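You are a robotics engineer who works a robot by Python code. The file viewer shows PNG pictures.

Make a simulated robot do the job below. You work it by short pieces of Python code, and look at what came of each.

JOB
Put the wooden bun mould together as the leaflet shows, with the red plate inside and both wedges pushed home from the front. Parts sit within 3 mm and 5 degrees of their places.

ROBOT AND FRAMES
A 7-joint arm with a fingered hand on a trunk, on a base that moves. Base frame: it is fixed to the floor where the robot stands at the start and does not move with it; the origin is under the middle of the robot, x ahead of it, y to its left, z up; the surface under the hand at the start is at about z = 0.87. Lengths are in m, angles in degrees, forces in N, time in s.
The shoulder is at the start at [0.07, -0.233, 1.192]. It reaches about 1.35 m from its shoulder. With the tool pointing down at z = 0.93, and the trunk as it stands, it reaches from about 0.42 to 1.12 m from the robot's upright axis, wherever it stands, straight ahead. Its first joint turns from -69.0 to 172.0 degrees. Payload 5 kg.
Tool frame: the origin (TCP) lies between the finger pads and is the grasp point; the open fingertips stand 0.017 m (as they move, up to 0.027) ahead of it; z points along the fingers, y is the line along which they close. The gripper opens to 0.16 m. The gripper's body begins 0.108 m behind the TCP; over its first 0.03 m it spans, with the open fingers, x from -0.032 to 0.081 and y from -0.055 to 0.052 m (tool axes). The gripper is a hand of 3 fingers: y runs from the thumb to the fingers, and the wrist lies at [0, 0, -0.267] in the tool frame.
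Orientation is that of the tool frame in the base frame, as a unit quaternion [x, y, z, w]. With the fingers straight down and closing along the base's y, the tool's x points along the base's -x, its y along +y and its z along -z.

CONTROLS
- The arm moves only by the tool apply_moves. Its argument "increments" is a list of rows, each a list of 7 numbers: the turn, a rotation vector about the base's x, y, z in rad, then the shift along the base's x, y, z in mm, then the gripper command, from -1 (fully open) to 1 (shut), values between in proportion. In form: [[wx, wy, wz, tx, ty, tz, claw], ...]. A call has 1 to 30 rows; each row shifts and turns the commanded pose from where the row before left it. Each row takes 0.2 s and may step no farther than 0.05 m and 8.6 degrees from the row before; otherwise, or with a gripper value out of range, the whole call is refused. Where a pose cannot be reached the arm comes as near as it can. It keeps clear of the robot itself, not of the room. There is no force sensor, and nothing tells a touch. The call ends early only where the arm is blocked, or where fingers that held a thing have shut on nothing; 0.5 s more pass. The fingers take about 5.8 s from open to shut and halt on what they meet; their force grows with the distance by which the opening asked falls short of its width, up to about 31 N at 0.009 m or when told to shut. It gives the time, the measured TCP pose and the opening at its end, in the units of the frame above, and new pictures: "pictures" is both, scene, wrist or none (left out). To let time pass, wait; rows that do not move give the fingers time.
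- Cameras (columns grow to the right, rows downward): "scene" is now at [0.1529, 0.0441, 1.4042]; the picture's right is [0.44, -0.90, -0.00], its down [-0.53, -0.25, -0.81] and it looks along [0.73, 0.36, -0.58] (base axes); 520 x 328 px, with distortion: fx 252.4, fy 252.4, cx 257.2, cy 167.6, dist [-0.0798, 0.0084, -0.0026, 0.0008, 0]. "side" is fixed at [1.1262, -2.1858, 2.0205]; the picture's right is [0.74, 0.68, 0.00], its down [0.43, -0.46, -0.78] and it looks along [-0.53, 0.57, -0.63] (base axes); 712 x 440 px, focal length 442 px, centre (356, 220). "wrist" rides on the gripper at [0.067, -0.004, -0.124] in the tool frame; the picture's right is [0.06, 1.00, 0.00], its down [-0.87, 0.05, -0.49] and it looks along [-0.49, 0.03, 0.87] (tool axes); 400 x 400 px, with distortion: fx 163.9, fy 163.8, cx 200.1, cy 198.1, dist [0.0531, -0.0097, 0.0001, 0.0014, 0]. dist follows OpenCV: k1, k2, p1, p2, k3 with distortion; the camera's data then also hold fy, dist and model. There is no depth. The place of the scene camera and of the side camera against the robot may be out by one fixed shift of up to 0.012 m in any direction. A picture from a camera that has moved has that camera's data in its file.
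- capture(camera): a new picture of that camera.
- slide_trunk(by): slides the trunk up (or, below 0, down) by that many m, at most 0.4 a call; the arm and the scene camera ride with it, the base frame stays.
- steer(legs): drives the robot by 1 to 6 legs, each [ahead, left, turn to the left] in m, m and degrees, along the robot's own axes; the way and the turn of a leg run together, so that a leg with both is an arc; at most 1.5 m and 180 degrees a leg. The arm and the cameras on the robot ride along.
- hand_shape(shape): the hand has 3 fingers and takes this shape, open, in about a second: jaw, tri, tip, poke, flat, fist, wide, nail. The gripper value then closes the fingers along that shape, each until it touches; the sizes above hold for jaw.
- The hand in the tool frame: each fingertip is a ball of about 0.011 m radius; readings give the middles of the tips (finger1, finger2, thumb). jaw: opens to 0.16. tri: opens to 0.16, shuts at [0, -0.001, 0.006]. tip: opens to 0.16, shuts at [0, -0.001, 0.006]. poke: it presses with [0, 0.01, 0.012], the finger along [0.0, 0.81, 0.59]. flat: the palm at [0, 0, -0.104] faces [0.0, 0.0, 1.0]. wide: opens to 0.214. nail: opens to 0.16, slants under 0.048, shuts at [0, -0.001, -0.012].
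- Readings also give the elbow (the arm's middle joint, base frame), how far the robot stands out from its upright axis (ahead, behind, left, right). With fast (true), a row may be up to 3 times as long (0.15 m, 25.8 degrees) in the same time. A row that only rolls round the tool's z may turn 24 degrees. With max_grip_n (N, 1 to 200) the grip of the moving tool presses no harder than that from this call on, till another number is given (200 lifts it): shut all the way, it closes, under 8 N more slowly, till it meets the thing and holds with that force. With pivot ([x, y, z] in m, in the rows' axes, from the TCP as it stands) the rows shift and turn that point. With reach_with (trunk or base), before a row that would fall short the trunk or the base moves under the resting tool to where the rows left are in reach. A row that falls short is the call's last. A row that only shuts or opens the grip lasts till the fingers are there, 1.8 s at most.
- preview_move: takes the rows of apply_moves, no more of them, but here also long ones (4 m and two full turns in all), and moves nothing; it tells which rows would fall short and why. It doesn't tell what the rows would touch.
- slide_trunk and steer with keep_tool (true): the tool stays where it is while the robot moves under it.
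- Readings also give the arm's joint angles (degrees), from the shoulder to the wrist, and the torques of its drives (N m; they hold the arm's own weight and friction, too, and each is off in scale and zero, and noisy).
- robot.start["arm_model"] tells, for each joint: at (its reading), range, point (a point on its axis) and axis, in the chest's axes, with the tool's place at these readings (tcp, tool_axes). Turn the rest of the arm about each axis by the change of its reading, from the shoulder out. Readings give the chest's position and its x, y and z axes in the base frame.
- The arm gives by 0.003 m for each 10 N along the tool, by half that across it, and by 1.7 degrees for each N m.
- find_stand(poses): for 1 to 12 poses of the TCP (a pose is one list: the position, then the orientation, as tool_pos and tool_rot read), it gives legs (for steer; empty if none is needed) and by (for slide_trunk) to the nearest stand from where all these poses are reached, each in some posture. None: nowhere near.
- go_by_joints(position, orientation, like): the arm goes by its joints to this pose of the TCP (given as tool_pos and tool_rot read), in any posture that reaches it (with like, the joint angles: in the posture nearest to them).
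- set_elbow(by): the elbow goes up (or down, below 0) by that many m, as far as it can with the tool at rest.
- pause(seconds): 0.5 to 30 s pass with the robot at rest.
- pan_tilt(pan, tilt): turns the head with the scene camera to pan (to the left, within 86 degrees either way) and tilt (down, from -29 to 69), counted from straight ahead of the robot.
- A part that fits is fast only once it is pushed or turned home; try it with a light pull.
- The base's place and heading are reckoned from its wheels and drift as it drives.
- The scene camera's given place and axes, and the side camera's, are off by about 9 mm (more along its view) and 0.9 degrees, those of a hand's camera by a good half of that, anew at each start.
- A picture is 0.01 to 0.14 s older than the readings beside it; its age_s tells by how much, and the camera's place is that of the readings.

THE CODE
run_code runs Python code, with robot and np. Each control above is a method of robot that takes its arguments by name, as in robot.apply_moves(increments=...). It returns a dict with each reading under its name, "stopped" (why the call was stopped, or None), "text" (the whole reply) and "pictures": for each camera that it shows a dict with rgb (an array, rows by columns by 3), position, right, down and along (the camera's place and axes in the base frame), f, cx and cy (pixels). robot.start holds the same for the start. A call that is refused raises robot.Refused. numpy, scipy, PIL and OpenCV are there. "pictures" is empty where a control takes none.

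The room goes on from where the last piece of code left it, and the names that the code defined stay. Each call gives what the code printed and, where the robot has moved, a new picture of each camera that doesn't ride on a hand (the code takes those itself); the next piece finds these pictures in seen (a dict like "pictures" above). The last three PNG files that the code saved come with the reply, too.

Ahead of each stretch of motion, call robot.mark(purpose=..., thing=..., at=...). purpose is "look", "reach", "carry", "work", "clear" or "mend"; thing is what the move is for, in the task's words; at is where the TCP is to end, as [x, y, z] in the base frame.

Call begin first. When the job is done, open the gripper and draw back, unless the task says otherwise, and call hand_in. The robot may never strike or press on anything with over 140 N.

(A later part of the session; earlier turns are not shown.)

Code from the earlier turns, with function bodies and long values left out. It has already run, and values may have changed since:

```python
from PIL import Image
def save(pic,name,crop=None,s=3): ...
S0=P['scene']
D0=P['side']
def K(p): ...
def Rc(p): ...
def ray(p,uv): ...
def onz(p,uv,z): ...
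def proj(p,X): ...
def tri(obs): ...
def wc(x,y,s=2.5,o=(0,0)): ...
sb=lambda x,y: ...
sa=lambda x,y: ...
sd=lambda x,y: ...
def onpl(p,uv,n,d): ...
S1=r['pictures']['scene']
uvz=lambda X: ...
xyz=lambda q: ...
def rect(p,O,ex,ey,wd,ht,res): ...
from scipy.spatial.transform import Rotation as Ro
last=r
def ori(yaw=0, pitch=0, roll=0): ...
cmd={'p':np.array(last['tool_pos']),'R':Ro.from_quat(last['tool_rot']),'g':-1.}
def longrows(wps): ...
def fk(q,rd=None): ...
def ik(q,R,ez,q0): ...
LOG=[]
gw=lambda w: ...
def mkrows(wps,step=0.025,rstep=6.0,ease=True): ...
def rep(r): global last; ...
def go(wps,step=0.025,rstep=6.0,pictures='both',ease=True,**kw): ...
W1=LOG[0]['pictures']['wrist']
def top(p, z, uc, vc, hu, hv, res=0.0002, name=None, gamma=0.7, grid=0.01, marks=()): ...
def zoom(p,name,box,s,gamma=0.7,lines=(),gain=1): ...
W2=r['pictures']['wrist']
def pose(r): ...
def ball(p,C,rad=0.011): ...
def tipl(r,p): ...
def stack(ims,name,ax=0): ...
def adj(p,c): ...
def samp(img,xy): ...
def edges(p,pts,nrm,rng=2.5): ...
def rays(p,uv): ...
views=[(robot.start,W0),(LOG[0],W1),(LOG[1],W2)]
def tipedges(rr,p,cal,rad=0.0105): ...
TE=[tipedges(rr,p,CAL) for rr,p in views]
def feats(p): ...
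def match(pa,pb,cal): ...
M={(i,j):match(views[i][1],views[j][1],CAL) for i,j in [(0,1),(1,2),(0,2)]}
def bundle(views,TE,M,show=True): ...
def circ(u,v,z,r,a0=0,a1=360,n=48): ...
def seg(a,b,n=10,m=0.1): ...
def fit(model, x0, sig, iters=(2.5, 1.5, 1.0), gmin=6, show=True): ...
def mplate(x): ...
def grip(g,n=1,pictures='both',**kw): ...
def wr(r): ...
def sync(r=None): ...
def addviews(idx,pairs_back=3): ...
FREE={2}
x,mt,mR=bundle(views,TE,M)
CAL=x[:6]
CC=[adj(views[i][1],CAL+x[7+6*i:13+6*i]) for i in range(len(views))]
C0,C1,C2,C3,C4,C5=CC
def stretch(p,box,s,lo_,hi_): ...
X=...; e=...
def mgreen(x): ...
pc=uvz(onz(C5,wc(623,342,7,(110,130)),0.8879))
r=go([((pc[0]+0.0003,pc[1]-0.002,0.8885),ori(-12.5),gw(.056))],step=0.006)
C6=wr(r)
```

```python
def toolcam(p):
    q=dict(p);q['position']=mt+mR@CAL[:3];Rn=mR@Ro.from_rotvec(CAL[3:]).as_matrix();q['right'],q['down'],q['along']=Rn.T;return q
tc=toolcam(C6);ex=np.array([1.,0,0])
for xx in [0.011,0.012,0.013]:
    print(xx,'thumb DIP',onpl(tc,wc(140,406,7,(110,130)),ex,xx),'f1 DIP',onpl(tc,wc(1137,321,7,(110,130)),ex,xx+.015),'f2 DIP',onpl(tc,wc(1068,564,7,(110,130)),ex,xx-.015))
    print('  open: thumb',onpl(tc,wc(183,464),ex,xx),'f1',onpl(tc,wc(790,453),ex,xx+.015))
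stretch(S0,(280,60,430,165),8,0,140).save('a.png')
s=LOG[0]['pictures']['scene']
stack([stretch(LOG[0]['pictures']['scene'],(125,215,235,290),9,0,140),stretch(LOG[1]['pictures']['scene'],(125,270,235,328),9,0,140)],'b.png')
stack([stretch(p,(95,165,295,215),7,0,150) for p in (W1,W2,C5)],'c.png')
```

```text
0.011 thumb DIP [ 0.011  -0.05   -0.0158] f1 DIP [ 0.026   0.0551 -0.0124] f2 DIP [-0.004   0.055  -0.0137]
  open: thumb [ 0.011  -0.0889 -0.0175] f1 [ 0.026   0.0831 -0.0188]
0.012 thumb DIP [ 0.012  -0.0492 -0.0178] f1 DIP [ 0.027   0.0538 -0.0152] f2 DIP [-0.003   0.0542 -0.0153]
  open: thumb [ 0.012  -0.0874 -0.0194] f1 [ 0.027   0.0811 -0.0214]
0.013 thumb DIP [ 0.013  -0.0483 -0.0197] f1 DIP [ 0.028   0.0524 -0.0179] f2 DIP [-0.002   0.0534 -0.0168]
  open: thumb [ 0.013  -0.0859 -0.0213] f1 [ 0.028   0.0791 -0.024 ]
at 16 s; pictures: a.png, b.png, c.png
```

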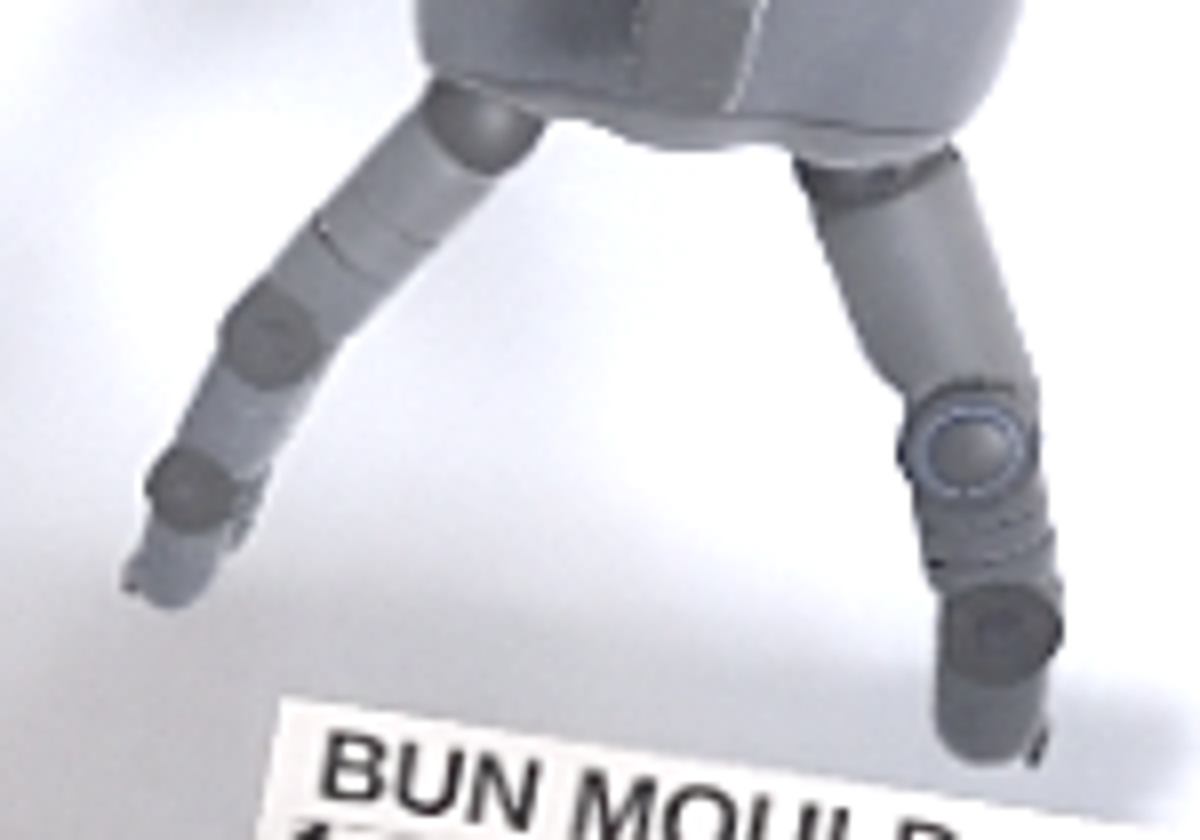

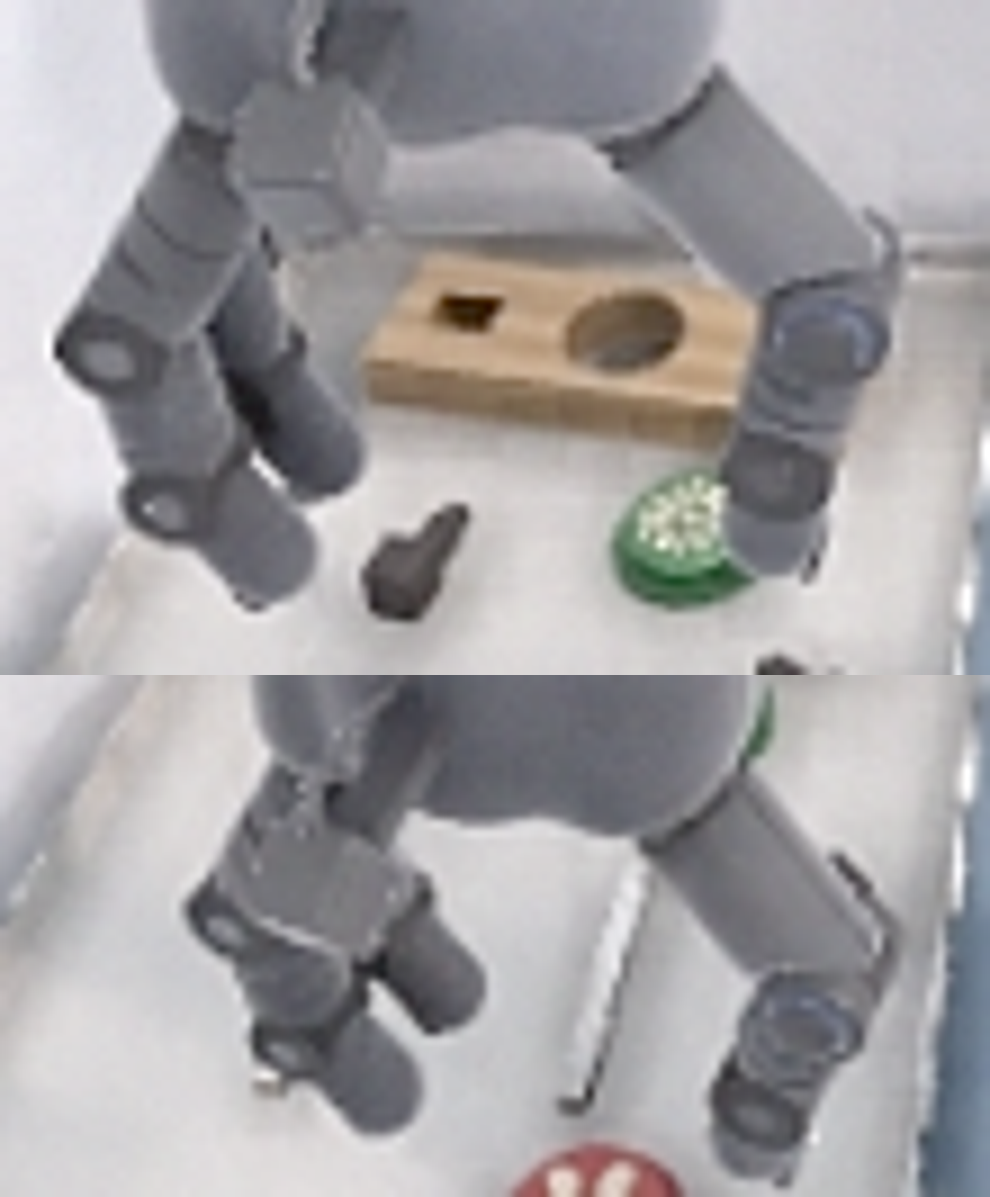

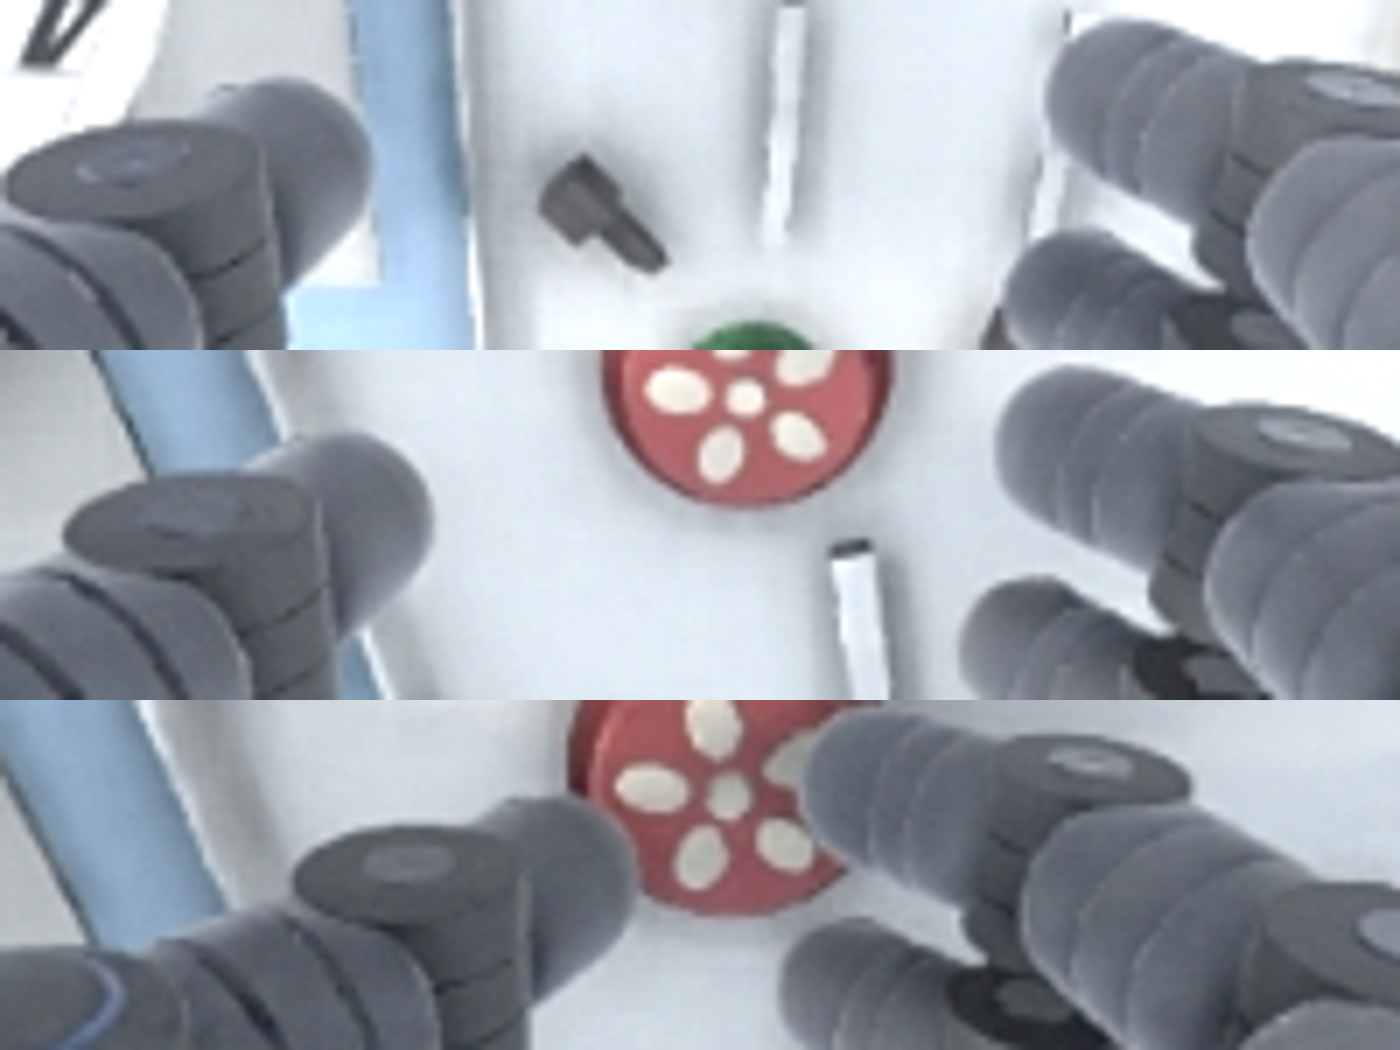

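```python
r=go([((pc[0],pc[1]+0.001,0.932),ori(-12.5),gw(.056))],step=0.015,pictures='none')
r=robot.hand_shape(shape='nail');rep(r)
r=go([((pc[0],pc[1]-0.001,0.922),ori(-12.5),gw(.056))],step=0.0006,pictures='none',max_grip_n=10)
r=grip(gw(.056),1)
C7=wr(r)
zoom(C7,'a.png',(70,130,330,280),5,0.6,tipl(r,C7))
stretch(r['pictures']['scene'],(125,260,235,328),9,0,140).save('b.png')
```

```text
stopped None t 16.9 uvz [0.5206 0.1519 0.9326] cmd [0.5208 0.1507 0.932 ] rot err [-0.0218 -0.1125 -0.1077] w 0.0566
 tips [[0.0149, 0.0389, 0.0063], [-0.0152, 0.0385, 0.0056], [0.0006, -0.0398, 0.0054]] elbow [ 0.5157 -0.237   1.477 ] q [121.9, -4.5, -106.1, 115.5, -59.6, 20.7, 124.3] tau [33.97, 7.58, 16.45, -8.1, -0.14, 0.08, -0.22] chest [0.0052, -0.0013, 1.1906] [0.0006, -0.0001, 0.3]
stopped None t 17.8 uvz [0.5205 0.152  0.9327] cmd [0.5208 0.1507 0.932 ] rot err [-0.0218 -0.1125 -0.1077] w 0.1599
 tips [[0.0157, 0.0892, 0.0071], [-0.0154, 0.0895, 0.0077], [-0.0005, -0.0903, 0.0063]] elbow [ 0.5185 -0.2404  1.4762] q [121.9, -4.6, -106.1, 115.5, -59.6, 20.8, 124.3] tau [35.04, 8.71, 17.34, -9.36, 0.03, -0.02, -0.06] chest [0.0053, -0.0013, 1.1907] [0.0006, -0.0001, 0.3]
stopped None t 23.7 uvz [0.521  0.1487 0.9222] cmd [0.5208 0.1487 0.922 ] rot err [-0.0218 -0.1125 -0.1077] w 0.0555
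 tips [[0.0145, 0.0371, -0.005], [-0.015, 0.0378, -0.0061], [-0.0008, -0.0394, -0.0072]] elbow [ 0.5211 -0.2406  1.4728] q [121.2, -4.6, -106.6, 115.7, -59.5, 19.9, 124.3] tau [34.75, 8.47, 17.43, -7.29, -0.01, 0.06, -0.26] chest [0.0054, -0.0013, 1.1907] [0.0006, -0.0001, 0.3]
stopped None t 24.0 uvz [0.521  0.1487 0.9223] cmd [0.5208 0.1487 0.922 ] rot err [-0.0218 -0.1125 -0.1077] w 0.0555
 tips [[0.0145, 0.0371, -0.005], [-0.015, 0.0378, -0.0061], [-0.0008, -0.0394, -0.0072]] elbow [ 0.5211 -0.2406  1.4728] q [121.2, -4.6, -106.6, 115.7, -59.5, 19.9, 124.3] tau [35.23, 7.64, 16.8, -9.61, 0.05, 0.17, -0.22] chest [0.0053, -0.0013, 1.1907] [0.0006, -0.0001, 0.3]
 log 6
at 24 s; pictures: scene, side, a.png, b.png
```

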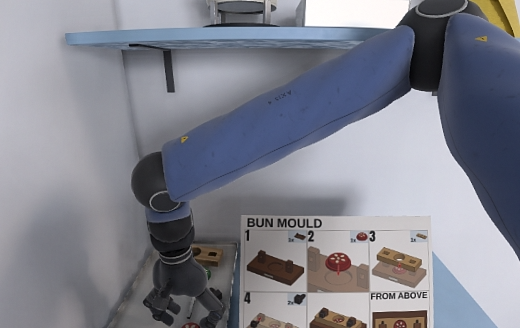

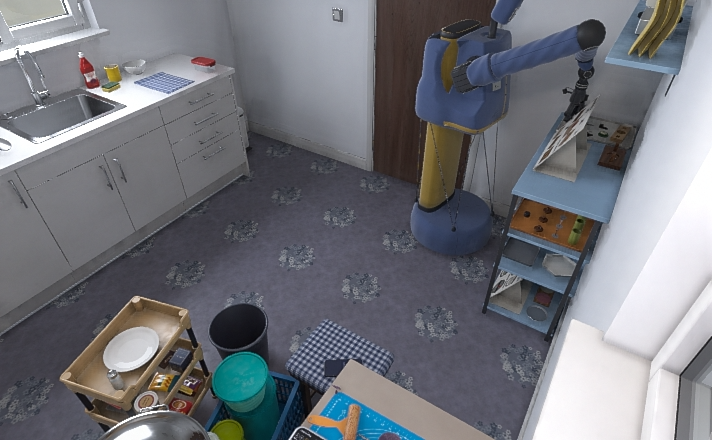

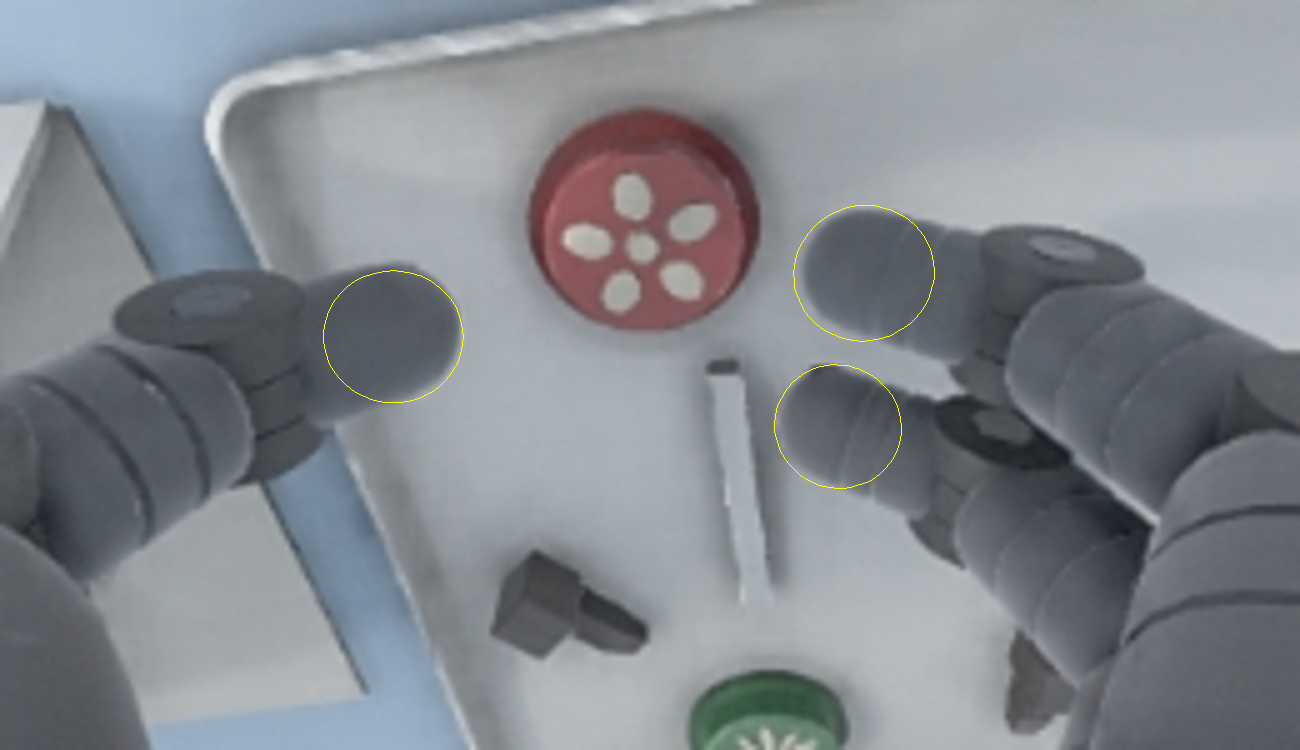

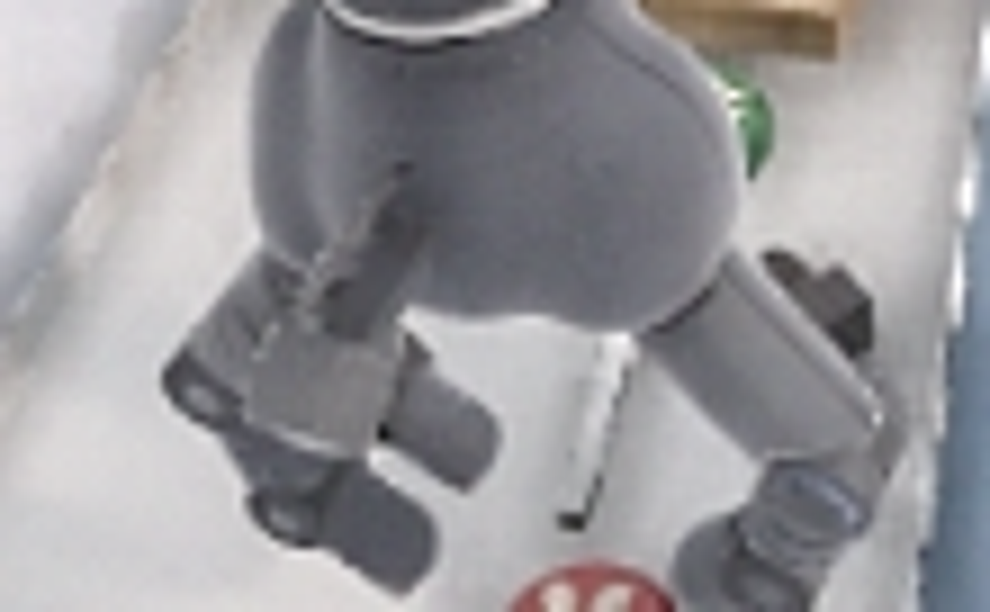

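```python
print(uvz(onz(C7,wc(642,246,5,(70,130)),0.8879)))
r=go([((pc[0],pc[1]-0.001,0.883),ori(-12.5),gw(.047))],step=0.008)
C8=wr(r)
zoom(C8,'a.png',(70,130,330,280),5,0.6,tipl(r,C8))
```

```text
[0.5205 0.1503 0.8879]
stopped None t 25.7 uvz [0.5217 0.1502 0.8836] cmd [0.5208 0.1487 0.883 ] rot err [-0.0218 -0.1125 -0.1077] w 0.047
 tips [[0.0149, 0.0333, -0.012], [-0.0152, 0.0327, -0.011], [0.0001, -0.0357, -0.0137]] elbow [ 0.5351 -0.2312  1.4464] q [118.5, -5.9, -109.1, 115.5, -58.3, 16.4, 124.4] tau [35.24, 7.02, 16.92, -5.87, 0.0, -0.05, -0.04] chest [0.0054, -0.0012, 1.191] [0.0006, -0.0001, 0.3]
 log 7
at 26 s; pictures: scene, side, a.png
```

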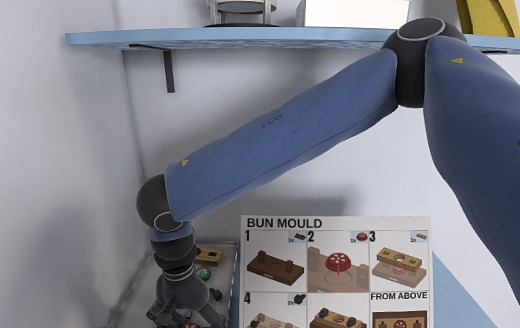

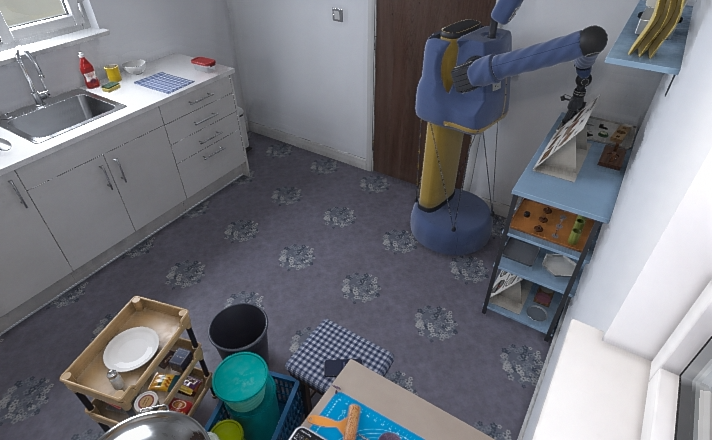

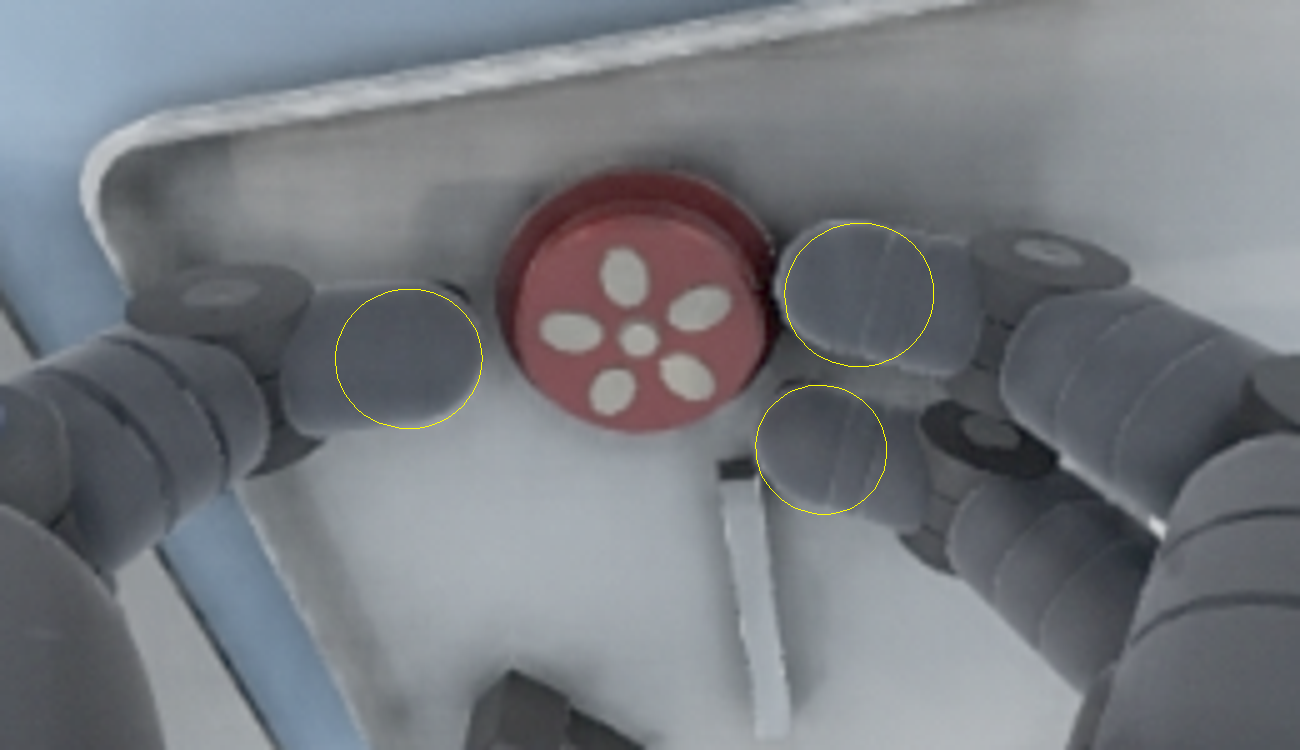

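```python
print(onz(tc,wc(470,295,5,(70,130)),0.001))
r=go([((pc[0]-0.0005,pc[1]-0.0012,0.8738),ori(-12.5),gw(.047))],step=0.004)
```

```text
[ 0.0033 -0.0284  0.001 ]
stopped None t 27.0 uvz [0.5211 0.1482 0.8744] cmd [0.5203 0.1485 0.8738] rot err [-0.0218 -0.1125 -0.1077] w 0.0477
 tips [[0.0153, 0.0336, -0.012], [-0.0152, 0.0327, -0.011], [0.0001, -0.0357, -0.0137]] elbow [ 0.5367 -0.2302  1.4398] q [117.9, -6.1, -109.5, 115.5, -58.2, 15.6, 124.4] tau [35.01, 7.84, 17.42, -6.44, -0.18, 0.09, -0.12] chest [0.0055, -0.0012, 1.191] [0.0006, -0.0001, 0.3]
 log 8
at 27 s; pictures: scene, side
```

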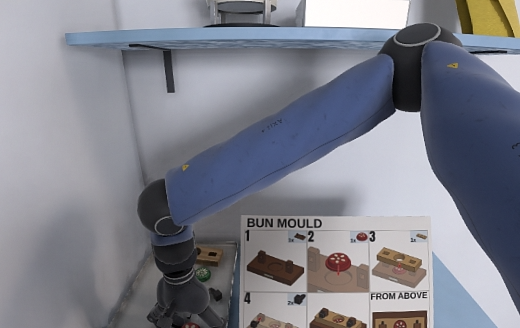

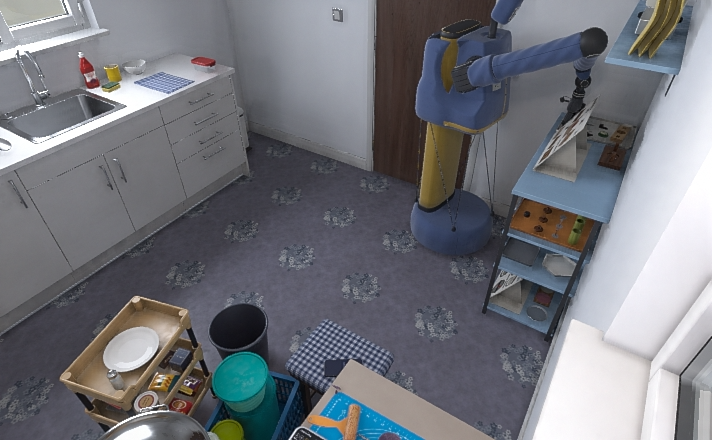

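```python
def nudge(d,g=None,n=1,dR=None,**kw):
    d=xyz(d);g=cmd['g'] if g is None else g
    w_=np.zeros(3) if dR is None else xyz(np.radians(dR))
    rows=[[*map(float,w_/n),*map(float,d*1000/n),float(g)]]*n
    r=robot.apply_moves(increments=rows,pictures=kw.pop('pictures','both'),**kw)
    cmd['p']=cmd['p']+d;cmd['R']=Ro.from_rotvec(w_)*cmd['R'];cmd['g']=g;rep(r)
    if r['stopped']: print(r['text'])
    return r
r=nudge((0,0,-0.002))
C9=wr(r)
zoom(C9,'a.png',(70,130,330,280),5,0.6,tipl(r,C9))
```

```text
stopped None t 27.6 uvz [0.5213 0.1501 0.8731] cmd [0.5203 0.1485 0.8718] rot err [-0.0218 -0.1125 -0.1077] w 0.0475
 tips [[0.0153, 0.0336, -0.012], [-0.0149, 0.0332, -0.0121], [0.0001, -0.0357, -0.0137]] elbow [ 0.5356 -0.2291  1.439 ] q [117.8, -6.2, -109.6, 115.5, -58.2, 15.4, 124.5] tau [33.95, 6.19, 16.19, -5.76, 0.1, 0.19, -0.13] chest [0.0053, -0.0013, 1.1911] [0.0006, -0.0001, 0.3]
 log 9
at 28 s; pictures: scene, side, a.png
```

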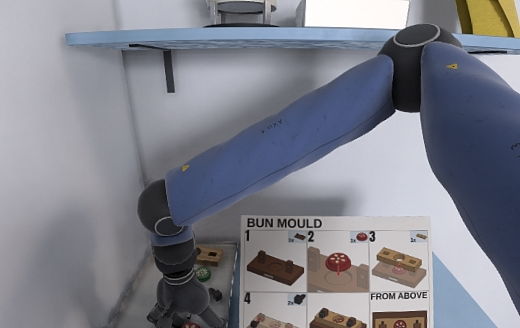

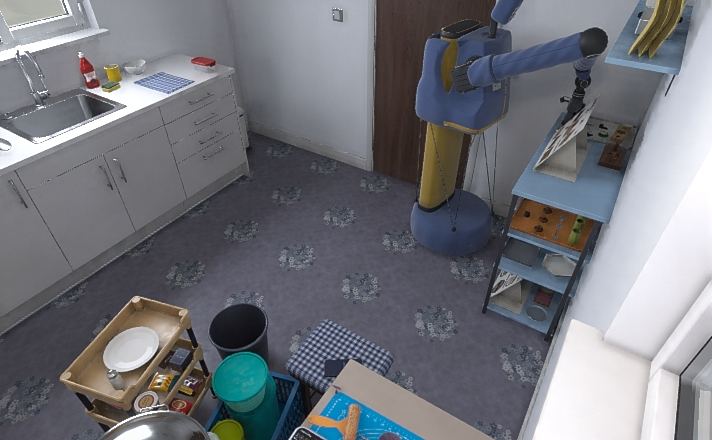

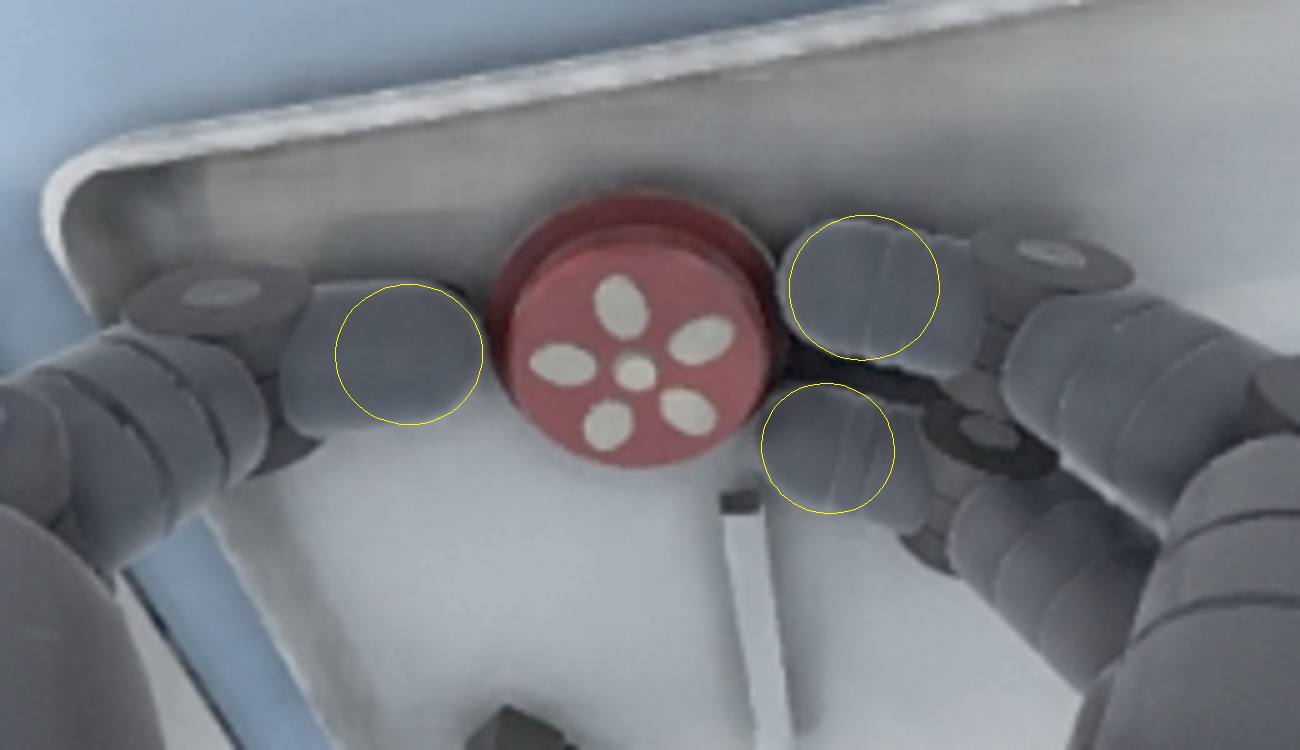

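```python
r=grip(1,2,max_grip_n=5)
C10=wr(r)
zoom(C10,'a.png',(110,130,290,260),7,0.6,tipl(r,C10))
```

```text
stopped None t 28.6 uvz [0.5213 0.1499 0.8728] cmd [0.5203 0.1485 0.8718] rot err [-0.0218 -0.1125 -0.1077] w 0.041
 tips [[0.0152, 0.0307, -0.0121], [-0.0149, 0.0307, -0.0123], [-0.0011, -0.0334, -0.0133]] elbow [ 0.5356 -0.2291  1.439 ] q [117.8, -6.2, -109.6, 115.5, -58.2, 15.4, 124.4] tau [35.31, 7.15, 16.44, -6.4, 0.19, -0.1, -0.2] chest [0.0053, -0.0013, 1.191] [0.0006, -0.0001, 0.3]
 log 10
at 29 s; pictures: scene, side, a.png
```

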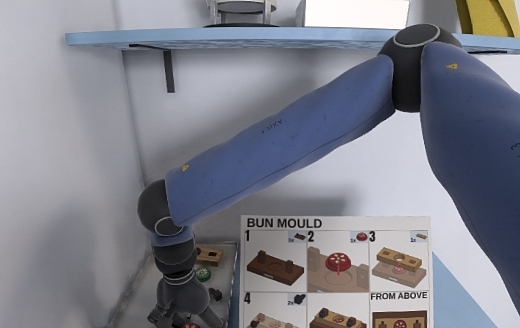

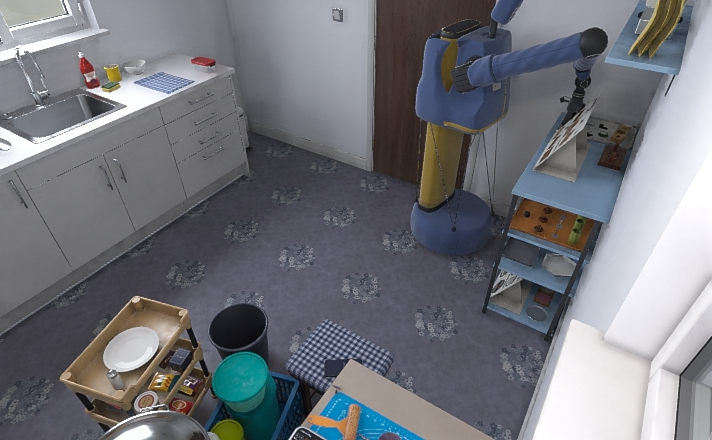

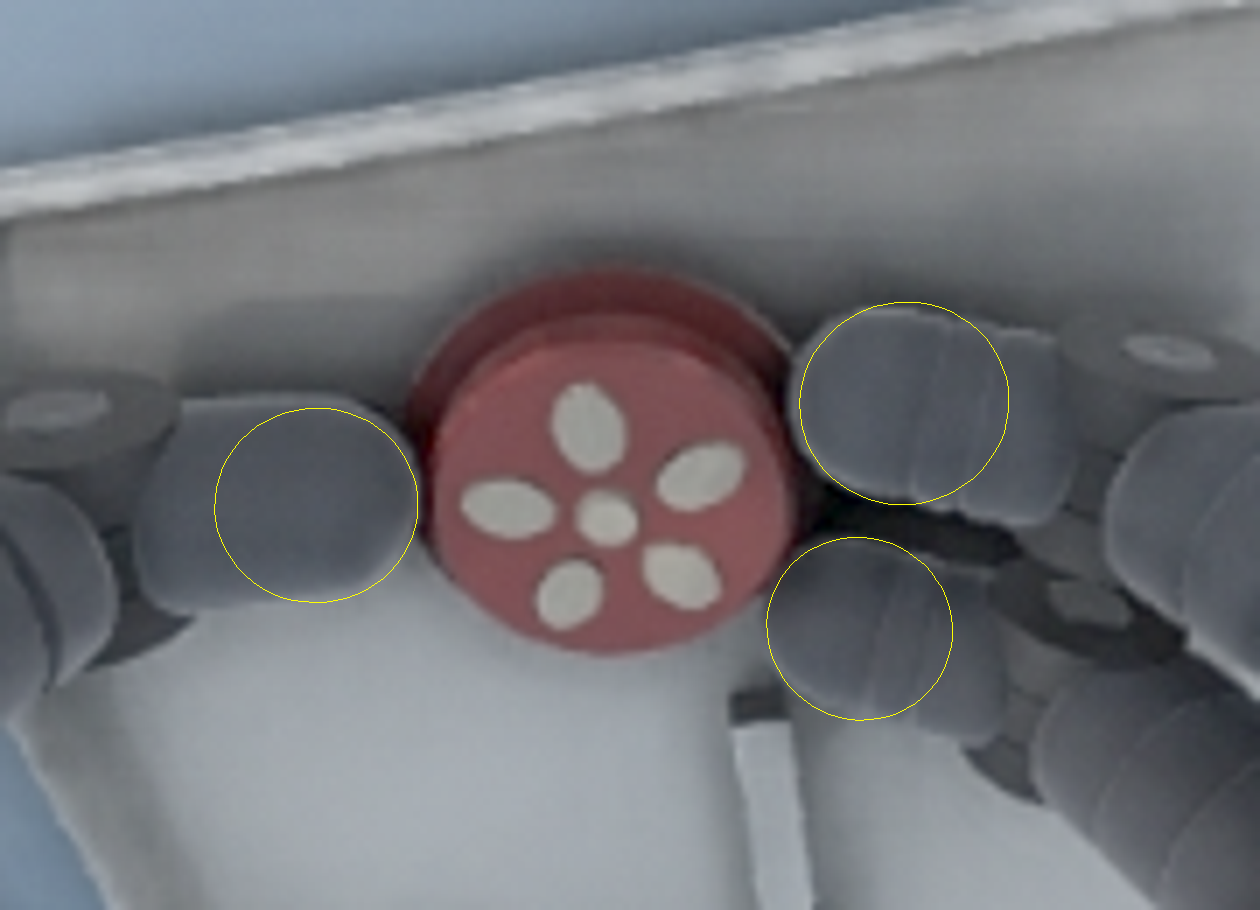

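```python
robot.mark(purpose="carry",thing="red plate",at=[float(a) for a in xyz((0.781,-0.077,0.892))])
q=uvz(cmd['p'])
r=go([((q[0],q[1],0.888),ori(-12.5),1)],step=0.004)
C11=wr(r)
zoom(C11,'a.png',(110,130,290,260),7,0.6,tipl(r,C11))
```

```text
stopped None t 30.3 uvz [0.5211 0.1483 0.8878] cmd [0.5203 0.1485 0.888 ] rot err [-0.0218 -0.1125 -0.1077] w 0.0409
 tips [[0.0152, 0.0307, -0.0121], [-0.0149, 0.0307, -0.0123], [-0.0011, -0.0334, -0.0133]] elbow [ 0.5297 -0.2307  1.4499] q [119.1, -5.8, -109.0, 115.7, -58.1, 16.8, 124.6] tau [34.86, 8.08, 16.62, -6.68, -0.13, 0.07, -0.22] chest [0.0056, -0.0003, 1.1913] [0.0006, -0.0001, 0.3]
 log 11
at 30 s; pictures: scene, side, a.png
```

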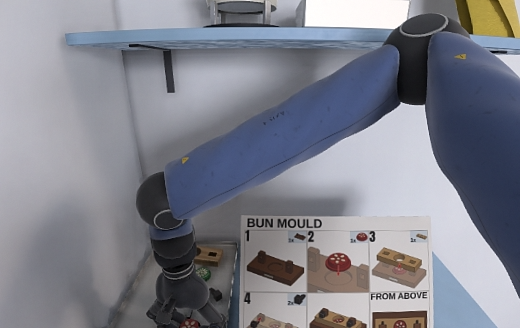

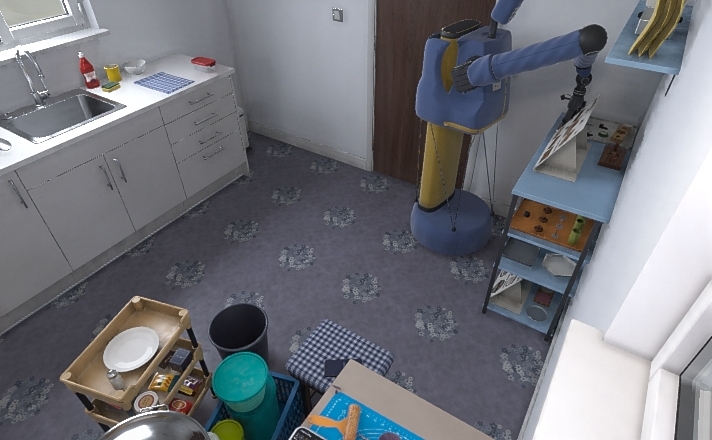

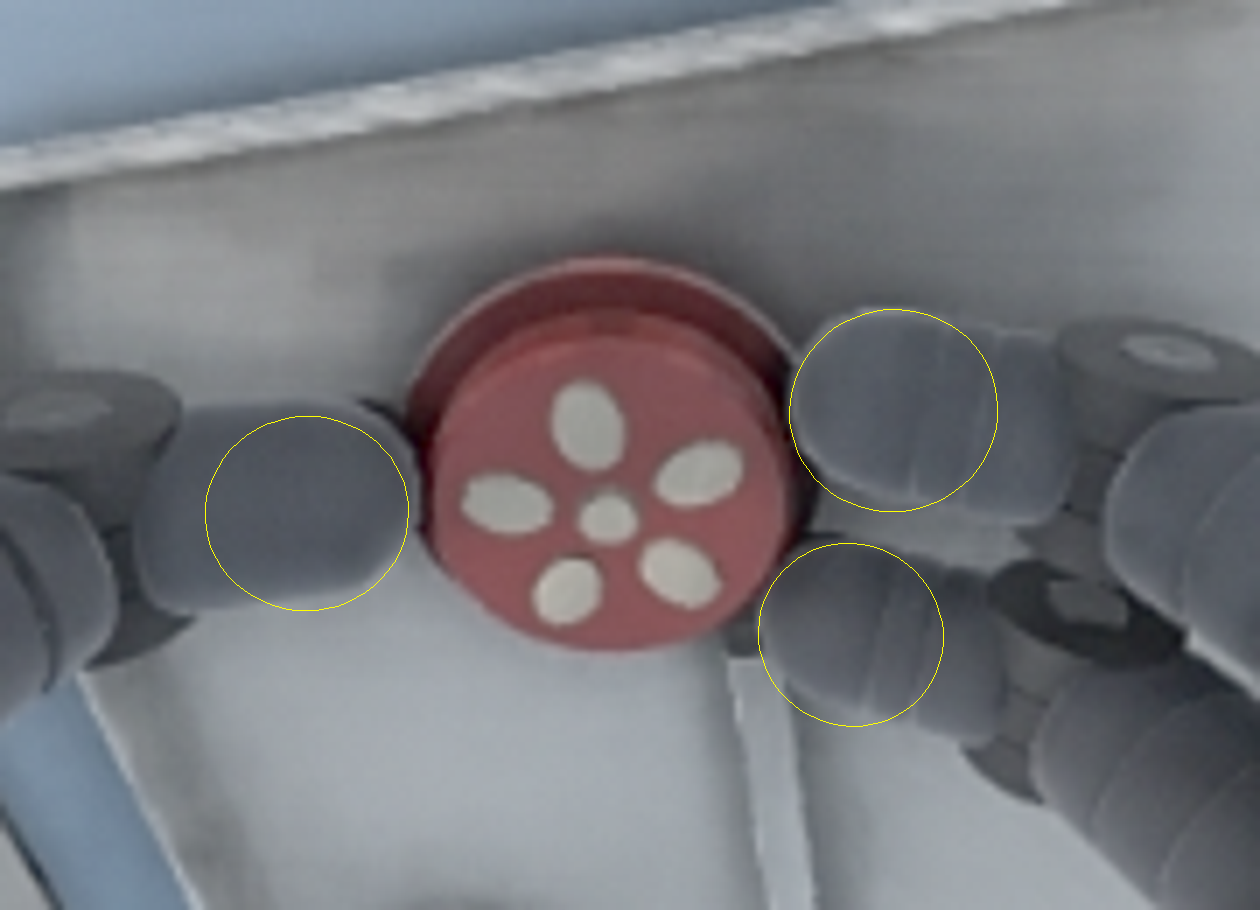

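```python
FREE|={5,6,7}
addviews([5,6,7],3)
x,mt,mR=bundle(views,TE,M,False);CAL=x[:6];print(CAL)
CC=[adj(views[i][1],CAL+x[7+6*i:13+6*i]) for i in range(len(views))]
C0,C1,C2,C3,C4,C5,C6,C7,C8=CC;tc=toolcam(C8)
zoom(C8,'a.png',(0,130,400,400),3.5,0.6)
top(C1,0.89,0.77,-0.02,0.11,0.12,0.0002,'b.png')
print('bracket',uvz(tri([(S1,wc(1087,239)),(D0,sd(829,478))])[0]))
print('leaf TL',uvz(tri([(S1,wc(601,537)),(D0,sd(498,478))])[0]),uvz(tri([(S1,wc(601,537)),(C0,wc(621,491))])[0]))
print('green',uvz(tri([(S1,wc(505,684)),(D0,sd(517,668))])[0]),uvz(onz(D0,sd(517,668),0.886)),uvz(onz(S1,wc(505,684),0.886)))
for uv in [sd(543,1100),sd(640,812)]: print('back edge side',uvz(onz(D0,uv,0.87)))
for p,uv in [(C0,wc(250,569)),(C0,wc(590,541)),(C1,wc(392,649)),(C2,wc(435,784))]: print('back edge',uvz(onz(p,uv,0.87)))
zoom(D0,'c.png',(560,90,680,230),8,0.8)
```

```text
[ 0.0038 -0.0003 -0.0025  0.0009  0.0036 -0.0012]
bracket [ 0.8499 -0.4782  1.3654]
leaf TL [0.6194 0.0292 1.1344] [0.6289 0.0327 1.1347]
green [0.693  0.1505 0.8939] [0.6908 0.162  0.886 ] [0.7048 0.1546 0.886 ]
back edge side [ 0.8467 -0.5877  0.87  ]
back edge side [ 0.8459 -0.0526  0.87  ]
back edge [ 0.8539 -0.3973  0.87  ]
back edge [0.8551 0.0699 0.87  ]
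back edge [0.8531 0.0405 0.87  ]
back edge [0.8544 0.0352 0.87  ]
at 30 s; pictures: a.png, b.png, c.png
```

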